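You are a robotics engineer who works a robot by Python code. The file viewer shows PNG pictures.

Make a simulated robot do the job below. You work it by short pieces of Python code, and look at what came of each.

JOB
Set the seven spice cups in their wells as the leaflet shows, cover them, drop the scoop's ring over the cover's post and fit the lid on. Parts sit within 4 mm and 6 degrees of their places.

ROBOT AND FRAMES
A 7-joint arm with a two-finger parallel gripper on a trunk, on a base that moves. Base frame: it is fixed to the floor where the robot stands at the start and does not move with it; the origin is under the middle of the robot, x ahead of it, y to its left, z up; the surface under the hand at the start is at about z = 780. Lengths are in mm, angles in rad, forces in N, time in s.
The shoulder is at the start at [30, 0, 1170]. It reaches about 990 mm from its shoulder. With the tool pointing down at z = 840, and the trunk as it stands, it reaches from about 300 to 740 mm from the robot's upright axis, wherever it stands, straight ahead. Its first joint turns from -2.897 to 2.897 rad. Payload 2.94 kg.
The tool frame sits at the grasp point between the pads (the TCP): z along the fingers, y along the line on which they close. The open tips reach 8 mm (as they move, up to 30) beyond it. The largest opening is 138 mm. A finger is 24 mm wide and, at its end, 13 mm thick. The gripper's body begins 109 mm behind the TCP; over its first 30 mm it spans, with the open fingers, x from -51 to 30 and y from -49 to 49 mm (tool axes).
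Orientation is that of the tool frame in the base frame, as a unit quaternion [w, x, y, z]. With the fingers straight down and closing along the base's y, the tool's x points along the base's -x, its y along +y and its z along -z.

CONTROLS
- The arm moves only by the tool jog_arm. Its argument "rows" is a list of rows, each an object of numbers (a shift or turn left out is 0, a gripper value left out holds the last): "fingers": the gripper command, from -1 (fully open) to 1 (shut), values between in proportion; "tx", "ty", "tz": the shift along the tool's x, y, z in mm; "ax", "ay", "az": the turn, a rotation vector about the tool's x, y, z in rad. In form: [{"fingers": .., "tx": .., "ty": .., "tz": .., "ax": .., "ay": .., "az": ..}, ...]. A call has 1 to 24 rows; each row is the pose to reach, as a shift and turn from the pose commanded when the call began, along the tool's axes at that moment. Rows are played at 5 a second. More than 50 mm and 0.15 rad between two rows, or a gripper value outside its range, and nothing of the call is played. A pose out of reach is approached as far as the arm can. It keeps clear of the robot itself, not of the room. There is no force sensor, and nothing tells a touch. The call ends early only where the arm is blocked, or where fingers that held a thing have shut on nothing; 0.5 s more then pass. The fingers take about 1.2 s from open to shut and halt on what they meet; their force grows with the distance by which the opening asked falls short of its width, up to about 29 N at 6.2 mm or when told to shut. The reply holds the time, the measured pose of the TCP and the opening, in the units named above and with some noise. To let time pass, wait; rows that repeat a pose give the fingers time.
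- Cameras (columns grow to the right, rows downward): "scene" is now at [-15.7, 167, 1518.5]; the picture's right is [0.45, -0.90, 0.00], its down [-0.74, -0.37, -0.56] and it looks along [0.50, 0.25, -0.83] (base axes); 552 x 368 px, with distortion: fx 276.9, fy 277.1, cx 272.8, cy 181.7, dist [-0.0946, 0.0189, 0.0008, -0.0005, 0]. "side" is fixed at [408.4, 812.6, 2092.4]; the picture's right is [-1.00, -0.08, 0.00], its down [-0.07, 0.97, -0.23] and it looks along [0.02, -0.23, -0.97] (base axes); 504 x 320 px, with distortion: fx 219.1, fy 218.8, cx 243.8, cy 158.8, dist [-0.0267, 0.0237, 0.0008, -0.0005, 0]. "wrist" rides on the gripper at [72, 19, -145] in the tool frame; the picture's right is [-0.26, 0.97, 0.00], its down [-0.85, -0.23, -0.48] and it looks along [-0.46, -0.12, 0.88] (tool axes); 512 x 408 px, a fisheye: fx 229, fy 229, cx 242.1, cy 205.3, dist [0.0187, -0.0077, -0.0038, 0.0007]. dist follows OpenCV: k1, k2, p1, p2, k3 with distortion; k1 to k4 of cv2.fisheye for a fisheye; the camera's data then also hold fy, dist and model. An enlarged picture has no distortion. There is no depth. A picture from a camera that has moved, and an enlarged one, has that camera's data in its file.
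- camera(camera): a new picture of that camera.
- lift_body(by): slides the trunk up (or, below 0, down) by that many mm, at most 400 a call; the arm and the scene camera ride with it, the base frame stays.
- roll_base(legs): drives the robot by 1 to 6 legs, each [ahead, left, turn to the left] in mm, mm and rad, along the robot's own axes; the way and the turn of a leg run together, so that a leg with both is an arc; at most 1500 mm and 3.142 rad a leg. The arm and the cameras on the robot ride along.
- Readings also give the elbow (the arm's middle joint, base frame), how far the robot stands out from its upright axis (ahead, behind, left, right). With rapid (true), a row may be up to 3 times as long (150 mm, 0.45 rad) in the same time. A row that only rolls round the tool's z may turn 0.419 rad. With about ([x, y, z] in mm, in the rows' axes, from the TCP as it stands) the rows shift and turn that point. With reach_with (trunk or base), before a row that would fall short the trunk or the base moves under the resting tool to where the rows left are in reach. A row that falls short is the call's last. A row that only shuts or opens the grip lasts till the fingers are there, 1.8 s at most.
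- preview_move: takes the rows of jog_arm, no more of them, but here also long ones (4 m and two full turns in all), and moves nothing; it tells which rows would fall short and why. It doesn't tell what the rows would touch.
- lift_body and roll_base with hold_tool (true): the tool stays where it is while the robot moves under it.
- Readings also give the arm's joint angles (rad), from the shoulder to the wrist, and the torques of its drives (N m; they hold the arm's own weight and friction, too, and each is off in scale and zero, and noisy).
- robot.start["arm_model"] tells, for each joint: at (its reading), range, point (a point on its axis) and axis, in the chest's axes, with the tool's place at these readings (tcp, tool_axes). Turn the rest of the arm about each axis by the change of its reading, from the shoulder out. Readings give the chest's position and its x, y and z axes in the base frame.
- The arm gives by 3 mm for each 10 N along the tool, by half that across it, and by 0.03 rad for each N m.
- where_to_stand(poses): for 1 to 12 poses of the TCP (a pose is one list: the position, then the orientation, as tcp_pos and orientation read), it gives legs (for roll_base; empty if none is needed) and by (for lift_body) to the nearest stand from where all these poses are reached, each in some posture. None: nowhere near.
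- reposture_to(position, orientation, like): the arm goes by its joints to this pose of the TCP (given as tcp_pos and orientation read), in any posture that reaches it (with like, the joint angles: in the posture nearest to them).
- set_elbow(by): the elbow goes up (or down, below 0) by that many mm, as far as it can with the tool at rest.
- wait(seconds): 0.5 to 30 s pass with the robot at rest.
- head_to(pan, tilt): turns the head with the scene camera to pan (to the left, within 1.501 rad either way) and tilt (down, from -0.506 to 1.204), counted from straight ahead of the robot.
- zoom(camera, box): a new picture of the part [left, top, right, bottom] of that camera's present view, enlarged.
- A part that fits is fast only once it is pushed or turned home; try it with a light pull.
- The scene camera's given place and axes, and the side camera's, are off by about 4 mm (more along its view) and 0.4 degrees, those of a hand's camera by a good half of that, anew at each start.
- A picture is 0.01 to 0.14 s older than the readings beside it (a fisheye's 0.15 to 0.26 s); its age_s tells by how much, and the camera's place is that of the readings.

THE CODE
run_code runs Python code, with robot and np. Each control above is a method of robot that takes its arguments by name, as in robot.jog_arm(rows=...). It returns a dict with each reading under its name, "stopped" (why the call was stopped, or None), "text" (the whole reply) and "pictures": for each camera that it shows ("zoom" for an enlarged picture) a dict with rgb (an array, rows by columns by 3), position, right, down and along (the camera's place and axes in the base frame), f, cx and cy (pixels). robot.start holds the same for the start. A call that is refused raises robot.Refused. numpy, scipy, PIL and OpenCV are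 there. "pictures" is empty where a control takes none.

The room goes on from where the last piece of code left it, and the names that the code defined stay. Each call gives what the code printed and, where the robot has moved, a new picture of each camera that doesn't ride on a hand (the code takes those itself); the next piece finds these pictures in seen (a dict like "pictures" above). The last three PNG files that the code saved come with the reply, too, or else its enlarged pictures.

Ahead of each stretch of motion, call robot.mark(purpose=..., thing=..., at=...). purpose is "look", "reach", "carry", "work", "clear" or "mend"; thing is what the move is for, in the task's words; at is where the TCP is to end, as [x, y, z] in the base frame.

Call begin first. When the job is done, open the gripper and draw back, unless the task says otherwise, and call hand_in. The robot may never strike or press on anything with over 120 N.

Request:
begin()

```text
The code runs in /workdir/runs/start0.
time_s: 0.0
tcp_pos: [416.6, 114.3, 1060.2]
orientation: [0.0, 0.0, 1.0, 0.0]
gripper_width: 137.7
joint angles: [-0.269, 0.199, 0.021, 2.023, -0.005, 0.92, 0.291]
joint torques: [0.06, -12.05, 0.82, -9.73, -0.2, 0.08, -0.24]
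elbow: [130.8, 28.1, 1517.3]
trunk travel left (down, up): [-390.0, 63.0]
robot x, y, heading: [-1.2, 2.9, -0.001]
stands out: [468.0, 283.0, 283.0, 283.0]
chest position: [0.4, 0.3, 1170.5]
chest axes: [[1.0, 0.0, 0.0], [0.0, 1.0, 0.0], [0.0, 0.0, 1.0]]
head pan, tilt: [0.463, 0.974]
at 0 s; pictures: scene, side
```

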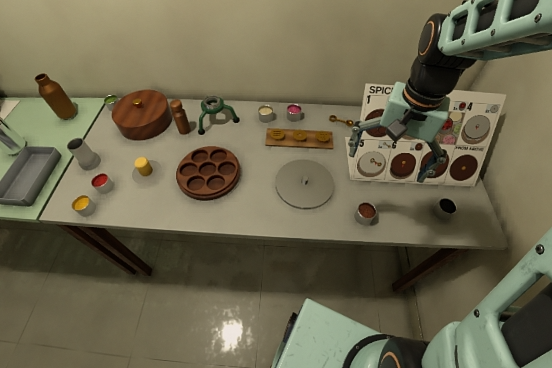

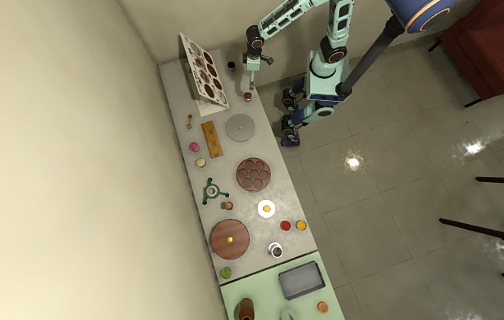

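```python
from PIL import Image
import cv2
print(robot.start.keys())
print(robot.start['arm_model'])
for k,v in robot.start['pictures'].items():
    print(k,{a:b for a,b in v.items() if a!='rgb'})
def save(p,name,s=1):
    im=Image.fromarray(p['rgb'] if isinstance(p,dict) else p)
    if s!=1: im=im.resize((int(im.width*s),int(im.height*s)),Image.LANCZOS)
    im.save(name)
def zoom(cam,box,name=None,s=1):
    r=robot.zoom(camera=cam,box=box)
    p=r['pictures']['zoom']
    if name: save(p,name,s)
    return p
z1=zoom('scene',[340,75,512,195],'a.png',2)
print({a:b for a,b in z1.items() if a!='rgb'}, z1['rgb'].shape)
z2=zoom('side',[160,25,280,125],'b.png',2)
w=robot.camera(camera='wrist')['pictures']['wrist']
save(w,'c.png',2)
print({a:b for a,b in w.items() if a!='rgb'})
```

```text
dict_keys(['stopped', 'text', 'time_s', 'tcp_pos', 'orientation', 'gripper_width', 'joint angles', 'joint torques', 'elbow', 'trunk travel left (down, up)', 'robot x, y, heading', 'stands out', 'chest position', 'chest axes', 'head pan, tilt', 'pictures', 'arm_model'])
{'at': [-0.26896, 0.19827, 0.02059, 2.02319, -0.00489, 0.92014, 0.29217], 'range': [[-2.86234, 2.86234], [-1.46608, 2.05949], [-2.56563, 2.56563], [0.03491, 2.56563], [-2.86234, 2.86234], [-2.00713, 2.00713], [-3.00197, 3.00197]], 'point': [[30.0, 0.0, -140.0], [30.0, 0.0, 0.0], [50.5, 5.7, 105.9], [130.5, 28.4, 346.2], [235.7, 59.9, 305.6], [417.1, 114.5, 161.4], [417.1, 114.5, 91.4]], 'axis': [[0.0, 0.0, -1.0], [-0.2657, 0.964, 0.0], [0.1899, 0.0523, 0.9804], [-0.2852, 0.9585, 0.0041], [0.762, 0.2293, -0.6057], [-0.288, 0.9576, 0.0001], [0.0, 0.0001, -1.0]], 'slides': [False, False, False, False, False, False, False], 'tcp': [417.1, 114.5, -110.6], 'tool_axes': [[-1.0, 0.0, 0.0], [0.0, 1.0, 0.0001], [0.0, 0.0001, -1.0]]}
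scene {'position': array([ -15.7,  167. , 1518.5]), 'right': array([ 0.4458, -0.8951,  0.    ]), 'down': array([-0.7407, -0.369 , -0.5614]), 'along': array([ 0.5025,  0.2503, -0.8275]), 'f': 276.9, 'cx': 272.8, 'cy': 181.7, 'fy': 277.1, 'dist': array([-0.0946,  0.0189,  0.0008, -0.0005,  0.    ]), 'model': 'radial', 'age_s': 0.036}
wrist {'position': array([ 344.8,  134.9, 1205.1]), 'right': array([2.612e-01, 9.653e-01, 1.000e-04]), 'down': array([ 0.8491, -0.2298,  0.4758]), 'along': array([ 0.4593, -0.1241, -0.8796]), 'f': 229.0, 'cx': 242.1, 'cy': 205.3, 'fy': 229.0, 'dist': array([ 0.0187, -0.0077, -0.0038,  0.0007]), 'model': 'fisheye', 'age_s': 0.21}
side {'position': array([ 408.4,  812.6, 2092.4]), 'right': array([-0.9971, -0.0761,  0.    ]), 'down': array([-0.0741,  0.9708, -0.2282]), 'along': array([ 0.0174, -0.2275, -0.9736]), 'f': 219.1, 'cx': 243.8, 'cy': 158.8, 'fy': 218.8, 'dist': array([-0.0267,  0.0237,  0.0008, -0.0005,  0.    ]), 'model': 'radial', 'age_s': 0.075}
{'position': array([ -15.7,  167. , 1518.5]), 'right': array([ 0.4458, -0.8951,  0.    ]), 'down': array([-0.7407, -0.369 , -0.5614]), 'along': array([ 0.5025,  0.2503, -0.8275]), 'f': 791.6, 'cx': -192.9, 'cy': 332.1, 'age_s': 0.036} (372, 552, 3)
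{'position': array([ 344.8,  134.9, 1205.1]), 'right': array([2.612e-01, 9.653e-01, 1.000e-04]), 'down': array([ 0.8491, -0.2298,  0.4758]), 'along': array([ 0.4593, -0.1241, -0.8796]), 'f': 229.0, 'cx': 242.1, 'cy': 205.3, 'fy': 229.0, 'dist': array([ 0.0187, -0.0077, -0.0038,  0.0007]), 'model': 'fisheye', 'age_s': 0.21}
at 0 s; pictures: a.png, b.png, c.png
```

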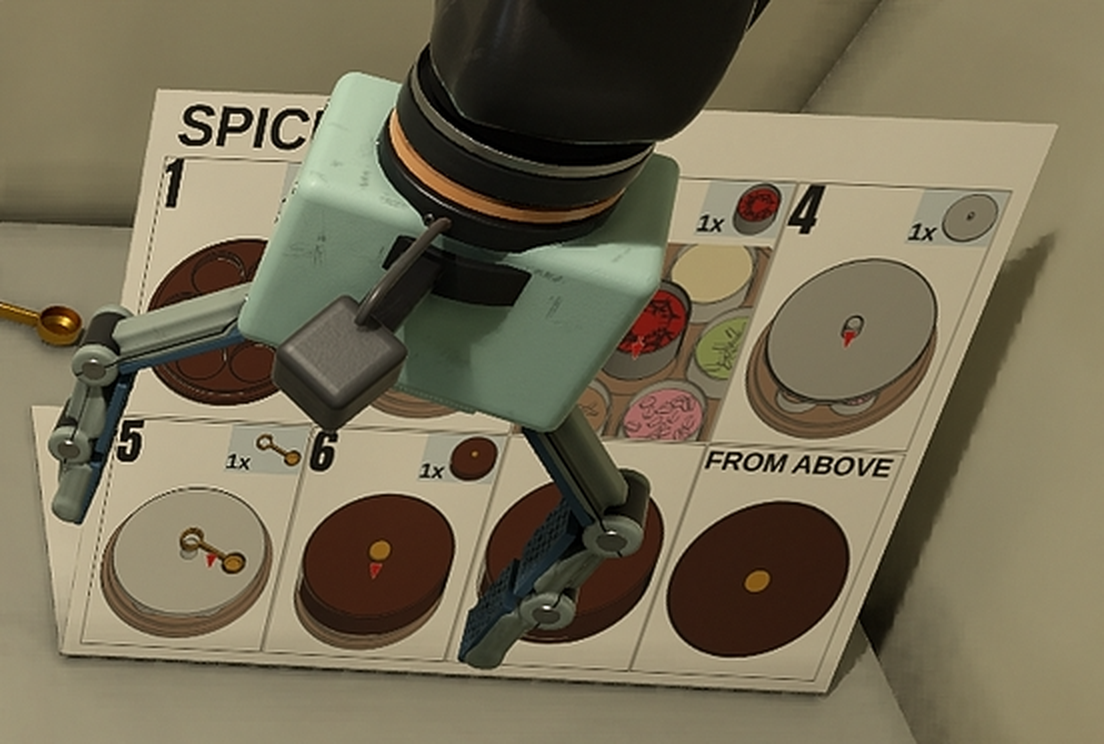

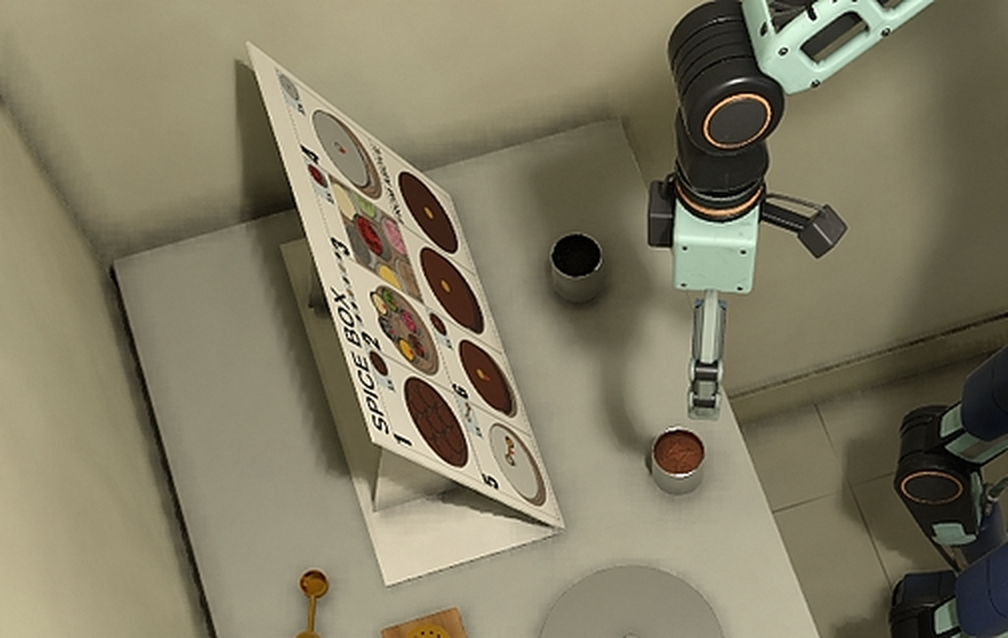

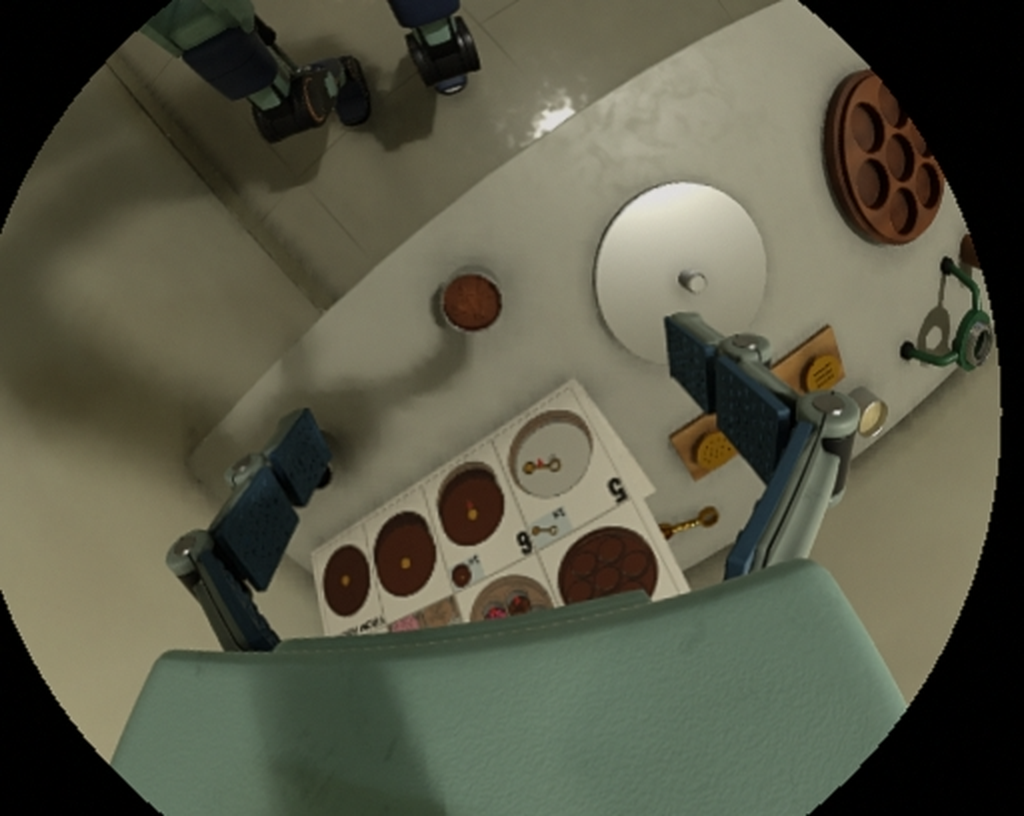

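```python
z2=zoom('side',[172,50,256,103],'a.png',2)
z3=zoom('scene',[50,80,250,225],'b.png',2)
z4=zoom('scene',[230,90,400,230],'c.png',2)
```

```text
at 0 s; pictures: a.png, b.png, c.png
```

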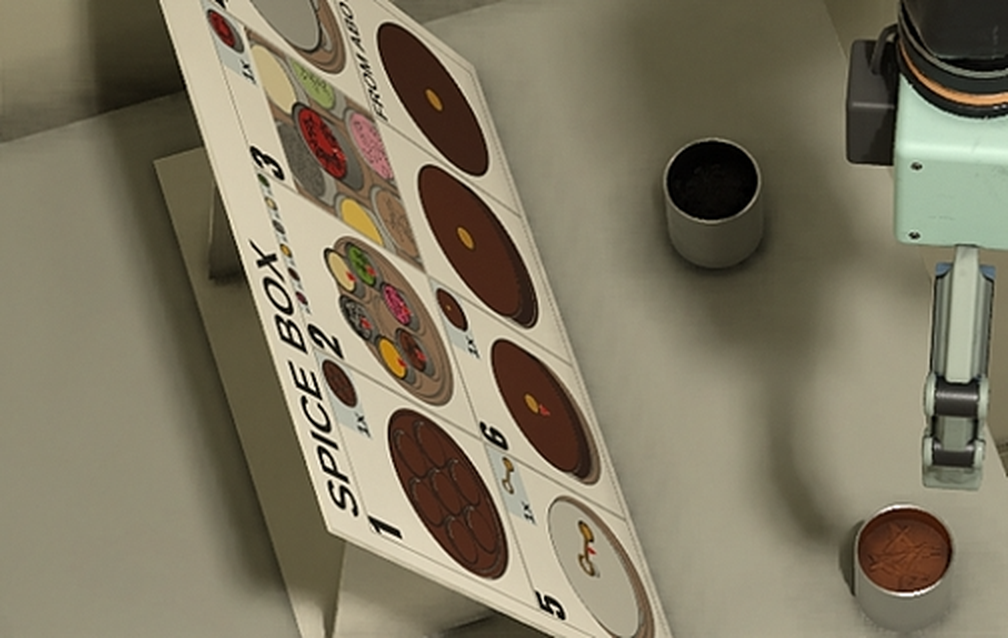

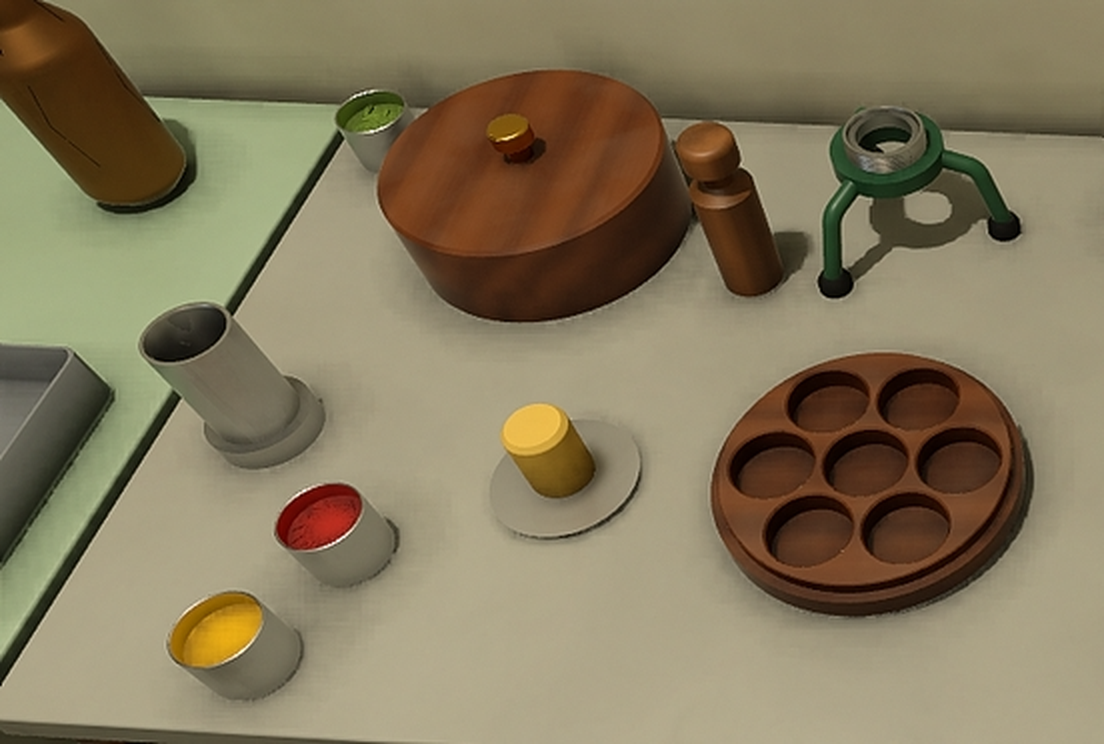

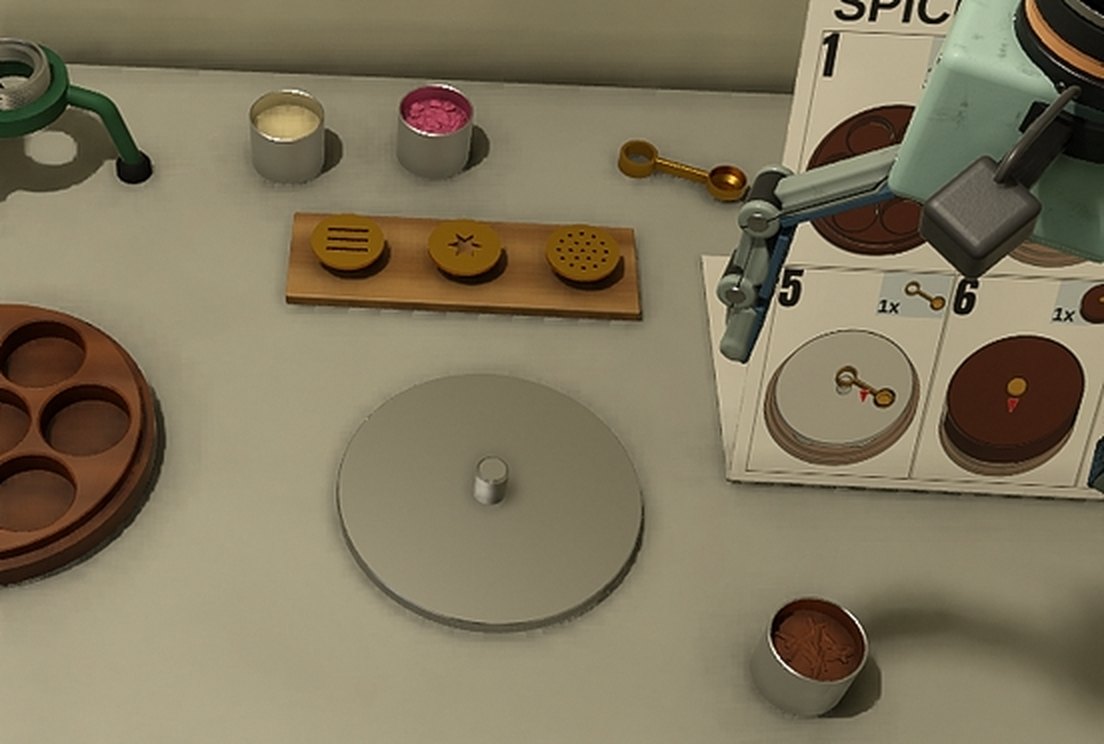

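```python
z5=zoom('side',[165,100,290,180],'a.png',2)
z6=zoom('side',[180,150,305,230],'b.png',2)
z7=zoom('side',[195,205,320,285],'c.png',2)
```

```text
at 0 s; pictures: a.png, b.png, c.png
```

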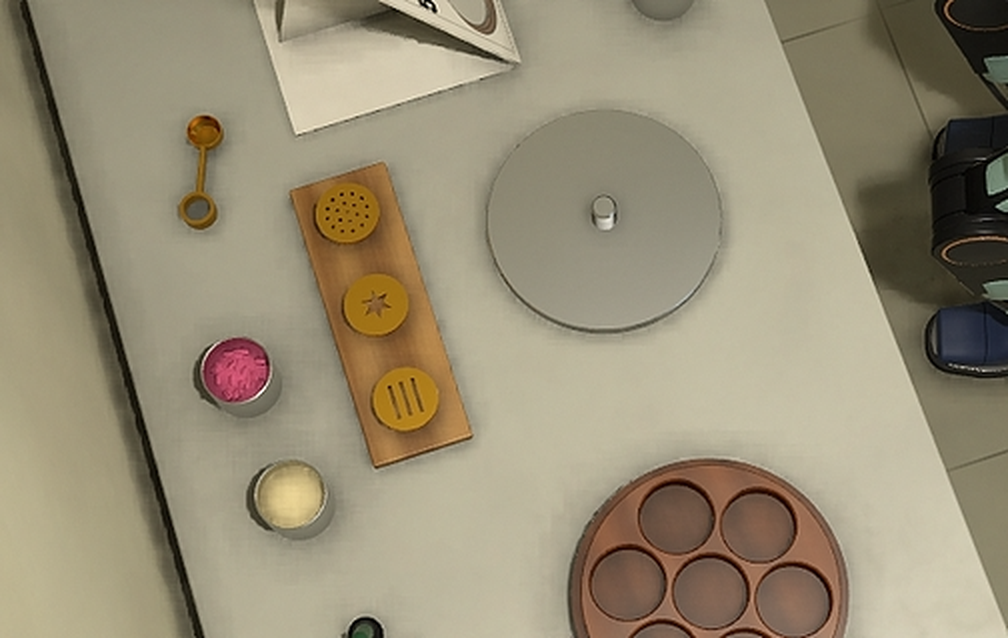

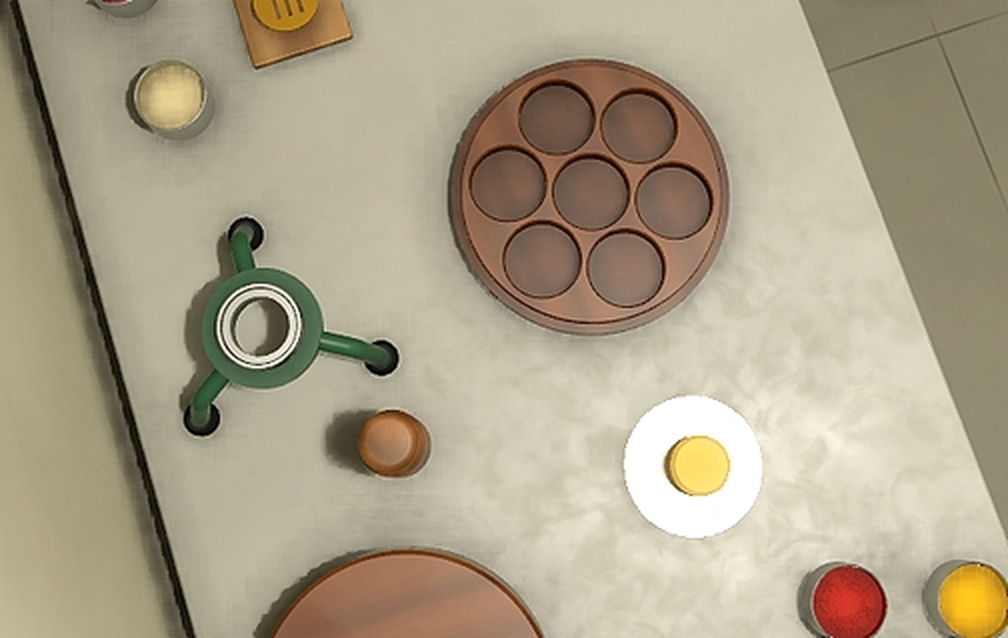

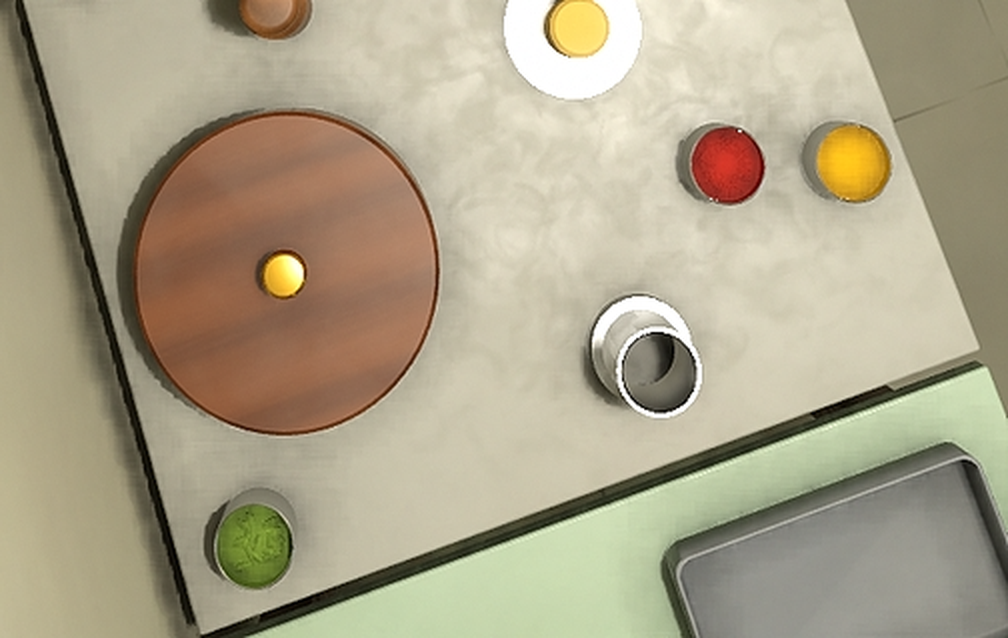

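```python
from scipy.spatial.transform import Rotation as Rot, Slerp
from scipy.optimize import least_squares
from scipy import ndimage as ndi
np.set_printoptions(precision=2,suppress=True,linewidth=160)
def camR(p): return np.array([p['right'],p['down'],p['along']],float)
def proj(p,X):
    X=np.asarray(X,float); c=(X-np.asarray(p['position']))@camR(p).T
    m=p.get('model'); fy=p.get('fy',p['f'])
    if m=='fisheye':
        r=np.hypot(c[...,0],c[...,1]); th=np.arctan2(r,c[...,2]); k=p['dist']
        td=th*(1+k[0]*th**2+k[1]*th**4+k[2]*th**6+k[3]*th**8)
        x=c[...,0]/np.maximum(r,1e-9)*td; y=c[...,1]/np.maximum(r,1e-9)*td
    else:
        x=c[...,0]/c[...,2]; y=c[...,1]/c[...,2]
        if m=='radial':
            k1,k2,p1,p2,k3=p['dist']; r2=x*x+y*y; d=1+k1*r2+k2*r2**2+k3*r2**3
            x,y=x*d+2*p1*x*y+p2*(r2+2*x*x), y*d+p1*(r2+2*y*y)+2*p2*x*y
    return np.stack([p['f']*x+p['cx'],fy*y+p['cy']],-1)
def ray(p,uv):
    uv=np.asarray(uv,float); m=p.get('model'); fy=p.get('fy',p['f'])
    K=np.array([[p['f'],0,p['cx']],[0,fy,p['cy']],[0,0,1]])
    if m=='fisheye': xy=cv2.fisheye.undistortPoints(uv.reshape(-1,1,2),K,np.array(p['dist'])).reshape(uv.shape)
    elif m=='radial': xy=cv2.undistortPointsIter(uv.reshape(-1,1,2),K,np.array(p['dist']),None,None,(3,50,1e-9)).reshape(uv.shape)
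    else: xy=np.stack([(uv[...,0]-p['cx'])/p['f'],(uv[...,1]-p['cy'])/fy],-1)
    d=np.concatenate([xy,np.ones(xy.shape[:-1]+(1,))],-1)@camR(p)
    return d/np.linalg.norm(d,axis=-1,keepdims=True)
def onz(p,uv,z):
    d=ray(p,uv); o=np.asarray(p['position'],float)
    return o+d*((z-o[2])/d[...,2])[...,None]
def tri(*obs):
    A=np.zeros((3,3)); b=np.zeros(3); L=[]
    for p,uv in obs:
        d=ray(p,uv); o=np.asarray(p['position'],float); M=np.eye(3)-np.outer(d,d); A+=M; b+=M@o; L.append((M,o))
    X=np.linalg.solve(A,b)
    return X,[round(float(np.linalg.norm(M@(X-o))),1) for M,o in L]
h=lambda *a: np.array(a)/2-0.25
pts={
'red':((z3,h(319,516)),(z7,h(728,165))),
'yellow':((z3,h(216,630)),(z7,h(854,163))),
'green':((z3,h(370,112)),(z7,h(254,545))),
'lidknob':((z3,h(508,126)),(z7,h(283,274))),
'well0':((z3,h(866,463)),(z6,h(590,192))),
'cream':((z4,h(287,115)),(z5,h(290,495))),
'pink':((z4,h(436,110)),(z5,h(236,371))),
'post':((z4,h(492,470)),(z5,h(604,207))),
'ring':((z4,h(637,153)),(z5,h(198,208))),
'bowl':((z4,h(727,179)),(z5,h(204,130))),
'brown':((z4,h(818,640)),(z2,h(904,549))),
'boardc':((z4,h(287,297)),(z5,h(472,435))),
'leafc':((z4,h(702,256)),(z5,h(297,134))),
'tablec':((z3,h(346,104)),(z7,h(200,634))),
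'ycap':((z3,h(536,428)),(z6,h(699,466))),
}
P={}
for k,o in pts.items():
    P[k],e=tri(*o); print(k,P[k],e)
S0=robot.start['pictures']['scene']; D0=robot.start['pictures']['side']
for uv in [(158,65),(239,45),(317,250),(220,285)]:
    print(uv,onz(D0,np.array(uv,float),780))
for uv in [(290,146),(290,110),(289,90),(305,100),(300,70),(260,88),(440,30)]:
    print(uv,onz(D0,np.array(uv,float),0))
```

```text
red [168.8  879.77 815.69] [2.0, 2.0]
yellow [ 79.61 871.83 814.65] [1.8, 1.8]
green [ 479.32 1150.18  815.18] [1.5, 1.5]
lidknob [473.06 968.89 871.17] [2.1, 2.1]
well0 [369.48 598.58 799.87] [2.0, 2.0]
cream [689.75 551.31 815.05] [2.5, 2.5]
pink [742.87 457.56 814.56] [2.6, 2.6]
post [473.02 299.69 806.23] [2.5, 2.5]
ring [797.4  317.65 786.25] [1.9, 1.9]
bowl [801.64 250.27 785.5 ] [1.9, 1.9]
brown [440.95  92.14 815.82] [2.4, 2.4]
boardc [561.76 486.01 780.53] [2.5, 2.5]
leafc [728.52 243.94 777.2 ] [2.4, 2.4]
tablec [ 507.44 1220.96  780.58] [4.8, 4.8]
ycap [280.8  793.17 828.42] [2.3, 2.3]
(158, 65) [1071.78 -112.4   780.  ]
(239, 45) [ 528.33 -315.57  780.  ]
(317, 250) [ -19.64 1001.07  780.  ]
(220, 285) [ 507.11 1220.25  780.  ]
(290, 146) [ -3.13 157.81   0.  ]
(290, 110) [   7.11 -232.58    0.  ]
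(289, 90) [  23.58 -463.64    0.  ]
(305, 100) [-147.66 -359.73    0.  ]
(300, 70) [ -90.03 -717.12    0.  ]
(260, 88) [ 332.66 -463.08    0.  ]
(440, 30) [-1670.07 -1354.31     0.  ]
at 0 s; pictures: none, as the robot has not moved
```

```python
zl=zoom('side',[160,25,280,125])
src=np.array([h(372,443),h(248,42),h(446,182),h(564,528)],np.float32)
W,H=1400,900
dst=np.array([[0,0],[W,0],[W,H],[0,H]],np.float32)
# express in z2
src2=proj(z2,np.asarray(zl['position'])+1000*ray(zl,src)).astype(np.float32)
acc=np.mean([zoom('side',[172,50,256,103])['rgb'].astype(float) for i in range(4)],0).astype(np.uint8)
save(cv2.warpPerspective(acc,cv2.getPerspectiveTransform(src2,dst),(W,H),flags=cv2.INTER_CUBIC),'a.png')
zr=zoom('side',[220,10,400,160],'b.png',2)
zb=zoom('scene',[163,140,255,203],'c.png',2)
for a,b in zip([h(157,90),h(1057,124),h(826,692),h(60,654)],src): print(tri((z1,a),(zl,b)))
```

```text
(array([ 693.61,  228.6 , 1037.68]), [2.6, 2.6])
(array([ 853.6 , -160.13, 1040.99]), [2.3, 2.3])
(array([ 716.56, -223.95,  784.21]), [4.0, 4.0])
(array([552.6 , 168.57, 777.88]), [0.9, 0.9])
at 0 s; pictures: a.png, b.png, c.png
```

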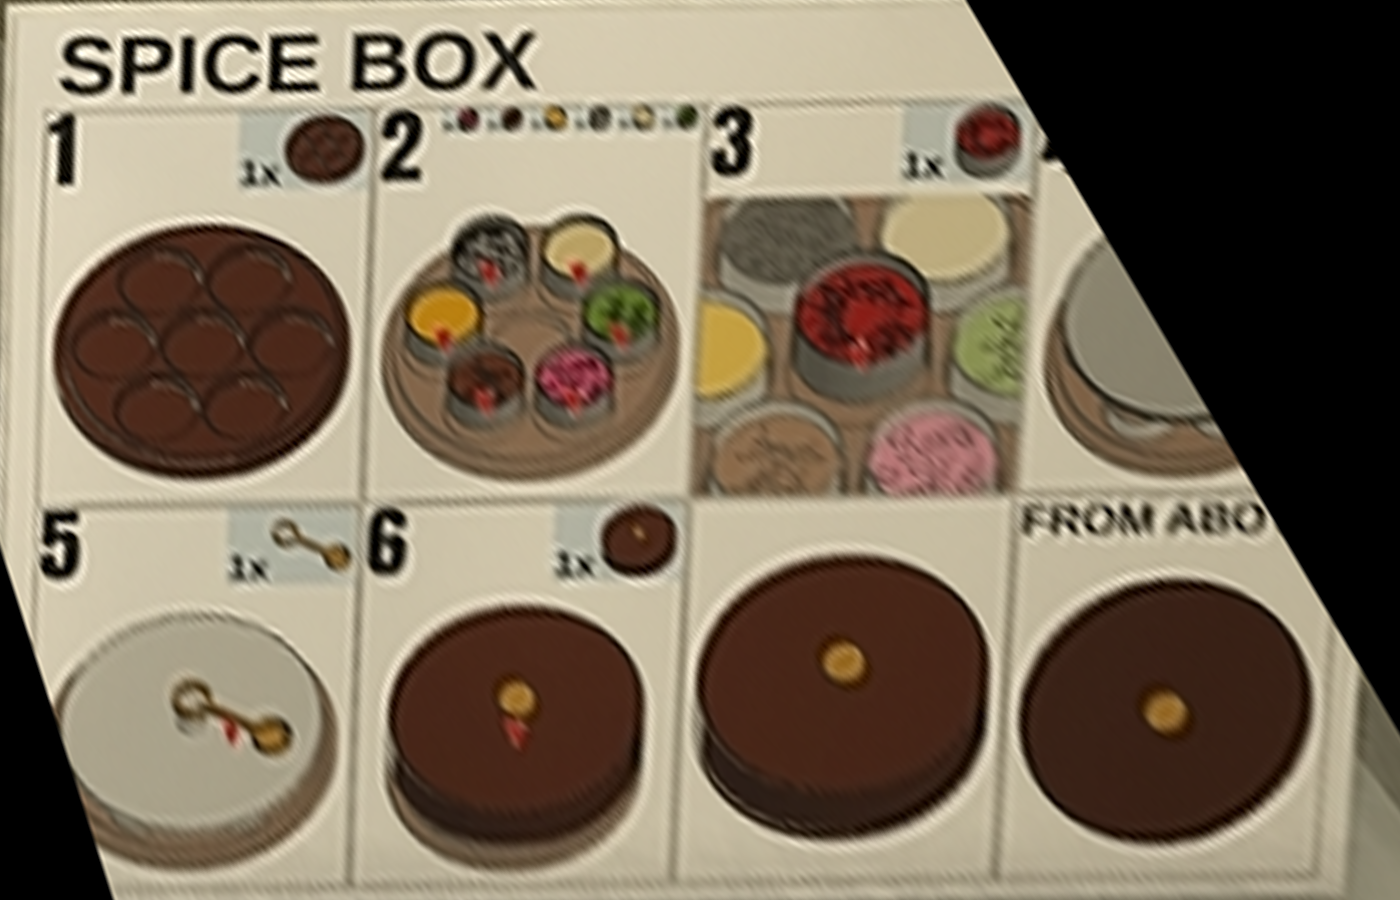

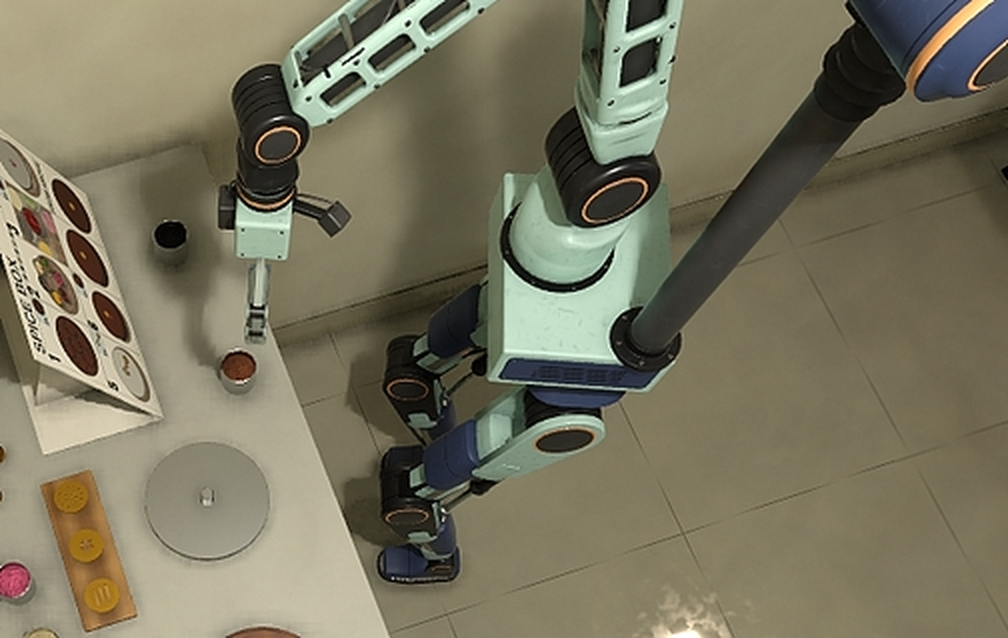

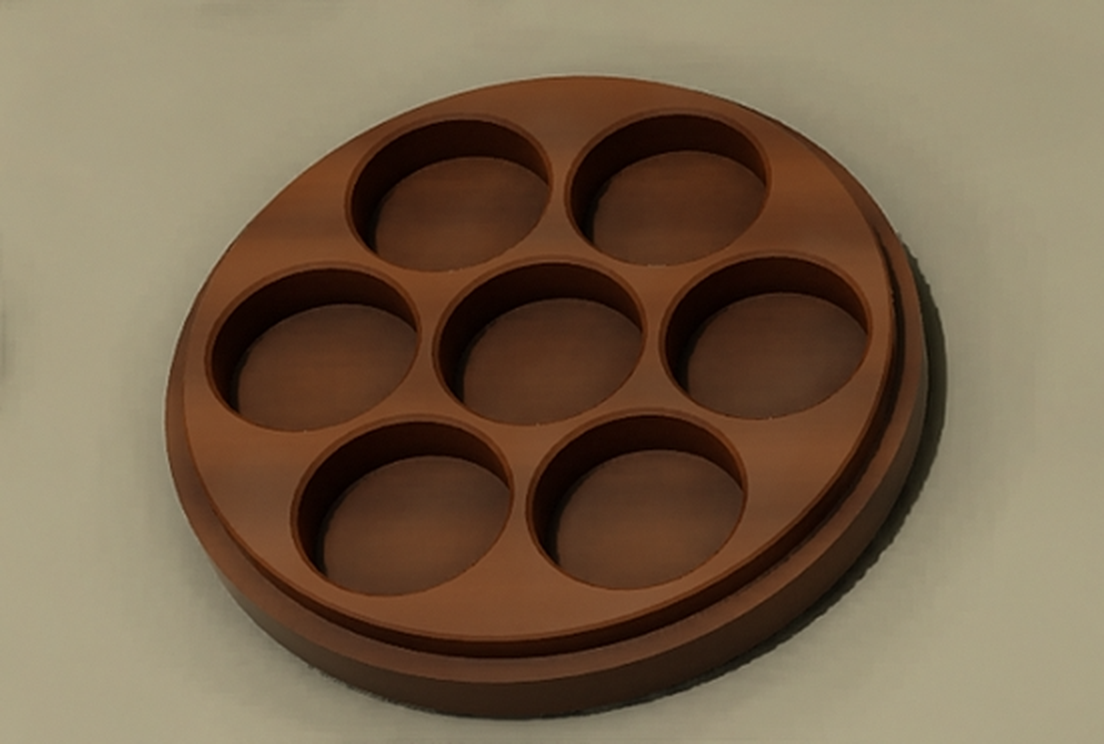

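```python
def full(cam): return robot.camera(camera=cam)['pictures'][cam]
def zat(cam,X,mm=None,n=2):
    f=full(cam); Hh,Ww=f['rgb'].shape[:2]; uv=proj(f,X)
    w=Ww/6
    if mm: 
        c=proj(f,np.asarray(X)+mm/2*np.array([[np.cos(a),np.sin(a),0] for a in np.linspace(0,6.28,16)]))
        w=max(w,np.ptp(c[:,0]),np.ptp(c[:,1])*Ww/Hh)
    hh=w*Hh/Ww
    l=np.clip(uv[0]-w/2,0,Ww-w); t=np.clip(uv[1]-hh/2,0,Hh-hh)
    box=[int(round(v)) for v in (l,t,l+w,t+hh)]
    ps=[robot.zoom(camera=cam,box=box)['pictures']['zoom'] for i in range(n)]
    p=dict(ps[0]); p['rgb']=np.mean([q['rgb'] for q in ps],0).round().astype(np.uint8)
    for k in ('position','right','down','along'): p[k]=np.mean([q[k] for q in ps],0)
    p['cam']=cam
    return p
def circ(c,r,a):
    a=np.asarray(a); r=np.asarray(r)
    return np.stack(np.broadcast_arrays(c[0]+r*np.cos(a),c[1]+r*np.sin(a),c[2]+0*a*r),-1)
def samp(img,uv):
    return np.stack([ndi.map_coordinates(img[...,k],[uv[...,1],uv[...,0]],order=1,mode='nearest') for k in range(img.shape[2])],-1)
def fitc(p,c,r,win=(5,2.5,1.2),wts=(1,1,1),arc=(0,2*np.pi),fixr=False,n=120):
    lab=cv2.cvtColor(p['rgb'].astype(np.float32)/255,cv2.COLOR_RGB2Lab)*np.array(wts,np.float32)
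    lab=cv2.GaussianBlur(lab,(0,0),0.7)
    c=np.array(c,float); a=np.linspace(arc[0],arc[1],n,endpoint=False)
    for w in win:
        rr=r+np.arange(-w-1,w+1.001,0.1)
        s=samp(lab,proj(p,circ(c,rr[None,:],a[:,None])))
        g=np.linalg.norm(ndi.gaussian_filter1d(s,3,axis=1,order=1),axis=-1)[:,10:-10]
        i=g.argmax(1); X=circ(c,rr[10:-10][i],a)
        f=lambda q: np.hypot(X[:,0]-q[0],X[:,1]-q[1])-(r if fixr else q[2])
        o=least_squares(f,[c[0],c[1],r],loss='cauchy',f_scale=max(0.2,w/8))
        c[:2]=o.x[:2]
        if not fixr: r=o.x[2]
    res=f(o.x); ok=np.abs(res)<0.5
    return dict(c=c,r=r,uv=proj(p,X[ok]),inl=ok.mean(),rms=res[ok].std())
def over(p,circs=(),pts=(),s=2,crop=None,gam=1):
    im=cv2.resize(p['rgb'],None,fx=s,fy=s,interpolation=cv2.INTER_CUBIC)
    if gam!=1: im=(255*(im/255.)**gam).astype(np.uint8)
    for c,r in circs:
        for u in proj(p,circ(c,r,np.linspace(0,2*np.pi,48,endpoint=False))):
            cv2.circle(im,tuple(np.round(((u+.5)*s-.5)*16).astype(int).tolist()),16,(0,255,255),-1,cv2.LINE_AA,4)
    for X in pts:
        u=proj(p,X); cv2.circle(im,tuple(np.round(((u+.5)*s-.5)*16).astype(int).tolist()),32,(255,0,255),-1,cv2.LINE_AA,4)
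    if crop is not None:
        u=(proj(p,crop[0])+.5)*s-.5; im=cv2.getRectSubPix(im,(crop[1],crop[1]),(float(round(u[0]))-.5,float(round(u[1]))-.5))
    return im
P['black']=onz(z2,h(712,180),815)
cups=['black','brown','pink','cream','green','yellow','red']
V0={}; rows=[[],[]]
for k in cups:
    o=[]
    for j,cam in enumerate(['scene','side']):
        p=zat(cam,P[k]); f=fitc(p,P[k],24.5,wts=(0.25,1,1) if k!='black' else (1,1,1),win=(7,3,1.5))
        V0[k,cam]=(p,f); o.append((p,proj(p,f['c'])))
        print(k,cam,f['c'],round(f['r'],2),round(f['inl'],2),round(f['rms'],2))
        rows[j].append(over(p,[(f['c'],f['r'])],s=2 if j==0 else 4,crop=(f['c'],280)))
    print('   ',tri(*o))
save(np.vstack([np.hstack(r) for r in rows]),'a.png')
for i in range(4):
    r=robot.camera(camera='scene'); print(r.keys() if i==0 else '',r['pictures']['scene']['position'],full('wrist')['position'],r.get('tcp_pos'))
for uv in [(150,275),(132,272),(395,290)]: print(onz(S0,np.array(uv,float),0))
```

```text
black scene [ 568.12 -130.08  815.  ] 25.67 1.0 0.11
black side [ 563.74 -124.92  815.  ] 25.4 0.98 0.2
    (array([ 564.66, -126.86,  816.54]), [2.6, 2.6])
brown scene [442.94  90.59 815.82] 25.63 1.0 0.07
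brown side [439.68  95.01 815.82] 25.44 0.93 0.18
    (array([441.08,  92.49, 815.58]), [2.5, 2.5])
pink scene [745.29 456.13 814.56] 25.63 0.96 0.14
pink side [741.13 458.77 814.56] 25.6 0.97 0.2
    (array([742.54, 457.2 , 815.11]), [2.2, 2.2])
cream scene [691.72 549.97 815.05] 25.58 0.95 0.2
cream side [688.31 552.76 815.05] 26.1 0.73 0.23
    (array([689.89, 551.22, 814.92]), [2.1, 2.1])
green scene [ 481.26 1149.54  815.18] 25.55 0.91 0.19
green side [ 477.61 1151.49  815.18] 25.71 0.89 0.15
    (array([ 479.38, 1150.38,  815.58]), [2.0, 2.0])
yellow scene [ 81.53 870.83 814.65] 25.76 1.0 0.1
yellow side [ 77.98 872.52 814.65] 25.77 0.98 0.16
    (array([ 79.9 , 871.84, 814.89]), [1.9, 1.9])
red scene [170.29 877.83 815.69] 25.66 1.0 0.14
red side [166.94 880.32 815.69] 25.61 0.96 0.15
    (array([168.75, 879.54, 815.3 ]), [2.0, 2.0])
dict_keys(['stopped', 'text', 'taken', 'pictures']) [ -15.7  167.  1518.5] [ 344.8  134.9 1205.1] None
 [ -15.7  167.  1518.5] [ 344.8  134.9 1205.1] None
 [ -15.7  167.  1518.5] [ 344.8  134.9 1205.1] None
 [ -15.7  167.  1518.5] [ 344.8  134.9 1205.1] None
[ 47.92 955.83   0.  ]
[  12.44 1058.15    0.  ]
[ 570.58 -275.27    0.  ]
at 0 s; pictures: a.png
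```

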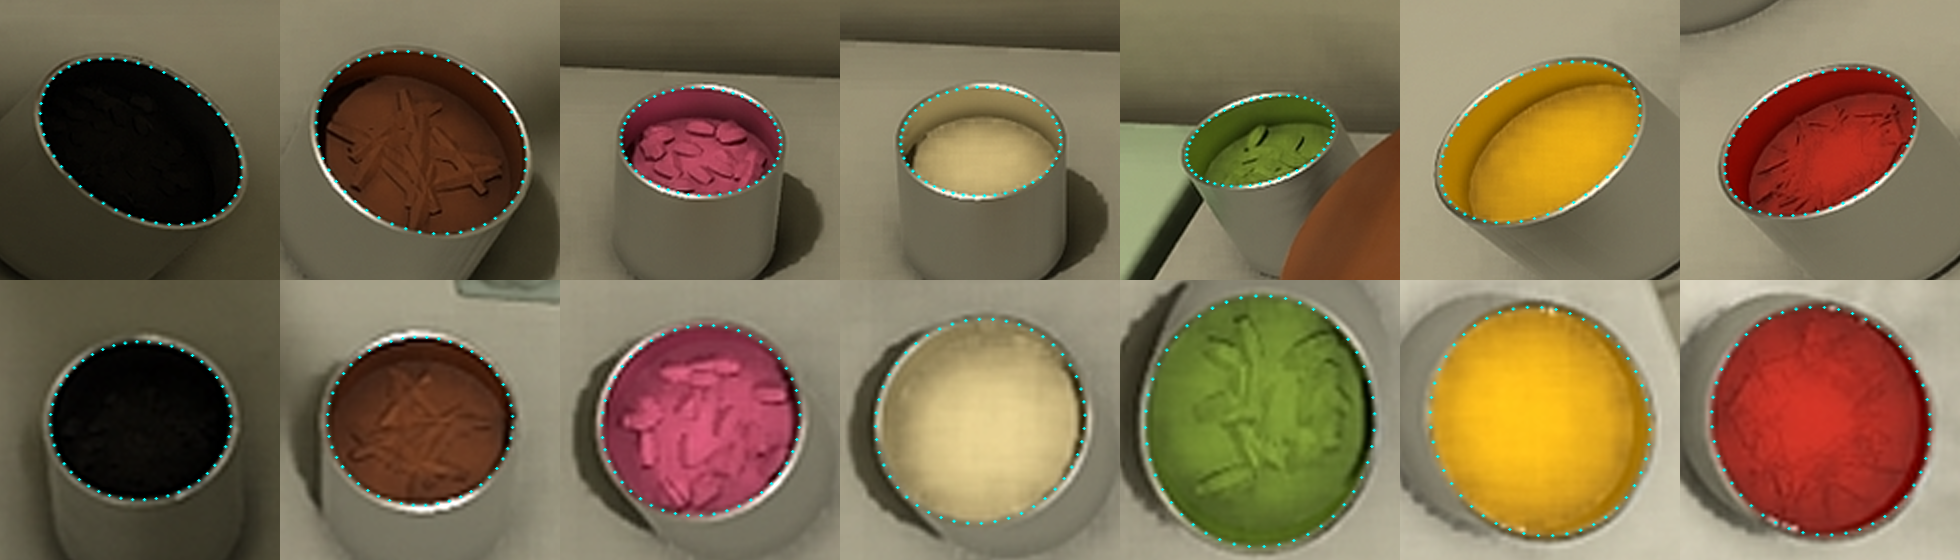

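```python
pb={c:zat(c,P['well0']-[0,0,8],230,n=3) for c in ('scene','side')}
c0=P['well0']
w1=onz(z6,h(507,184),800)-onz(z6,h(590,192),800); print(w1,np.linalg.norm(w1),np.degrees(np.arctan2(w1[1],w1[0])))
a0=np.arctan2(w1[1],w1[0]); pit=np.linalg.norm(w1)
Wl=[c0]+[c0+pit*np.array([np.cos(a0+i*np.pi/3),np.sin(a0+i*np.pi/3),0]) for i in range(6)]
ims=[]
for cam in ('scene','side'):
    cs=[]
    off=np.array([1.8,-1.3,0])*(1 if cam=='scene' else -1)
    for i,w in enumerate(Wl):
        f=fitc(pb[cam],w+off,29,win=(2.5,1.5,1)); V0['w%d'%i,cam]=(pb[cam],f); cs.append((f['c'],f['r']))
        print(cam,i,f['c'],round(f['r'],2),round(f['inl'],2),round(f['rms'],2))
    save(over(pb[cam],cs,s=3,gam=0.7),'a.png' if cam=='scene' else 'b.png')
ps={c:zat(c,(P['ring']+P['bowl'])/2,n=4) for c in ('scene','side')}
pc={c:zat(c,P['post']-[0,0,20],200,n=4) for c in ('scene','side')}
pl={c:zat(c,P['lidknob']-[0,0,50],230,n=4) for c in ('scene','side')}
save(np.vstack([np.hstack([over(ps[c],s=3 if c=='scene' else 5,crop=((P['ring']+P['bowl'])/2,560)),over(pc[c],s=6,crop=(P['post'],560)),over(pl[c],s=6,crop=(P['lidknob'],560))]) for c in ('scene','side')]),'c.png')
```

```text
[62.58 -1.32  0.  ] 62.593708440270525 -1.204034024847524
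scene 0 [371.37 597.5  799.87] 28.37 0.94 0.18
scene 1 [433.99 595.82 799.87] 28.28 0.93 0.19
scene 2 [404.14 650.95 799.87] 28.3 0.96 0.17
scene 3 [341.57 652.77 799.87] 28.32 0.92 0.19
scene 4 [308.79 599.37 799.87] 28.36 0.87 0.15
scene 5 [338.61 544.13 799.87] 28.38 0.88 0.18
scene 6 [401.19 542.3  799.87] 28.37 0.92 0.17
side 0 [367.22 599.49 799.87] 29.62 0.98 0.18
side 1 [429.79 597.78 799.87] 29.6 0.9 0.17
side 2 [400.03 652.79 799.87] 29.63 1.0 0.15
side 3 [337.49 654.49 799.87] 29.65 1.0 0.14
side 4 [304.78 601.36 799.87] 29.58 0.93 0.16
side 5 [334.52 546.38 799.87] 29.55 0.82 0.19
side 6 [396.91 544.58 799.87] 29.49 0.78 0.2
at 0 s; pictures: a.png, b.png, c.png
```

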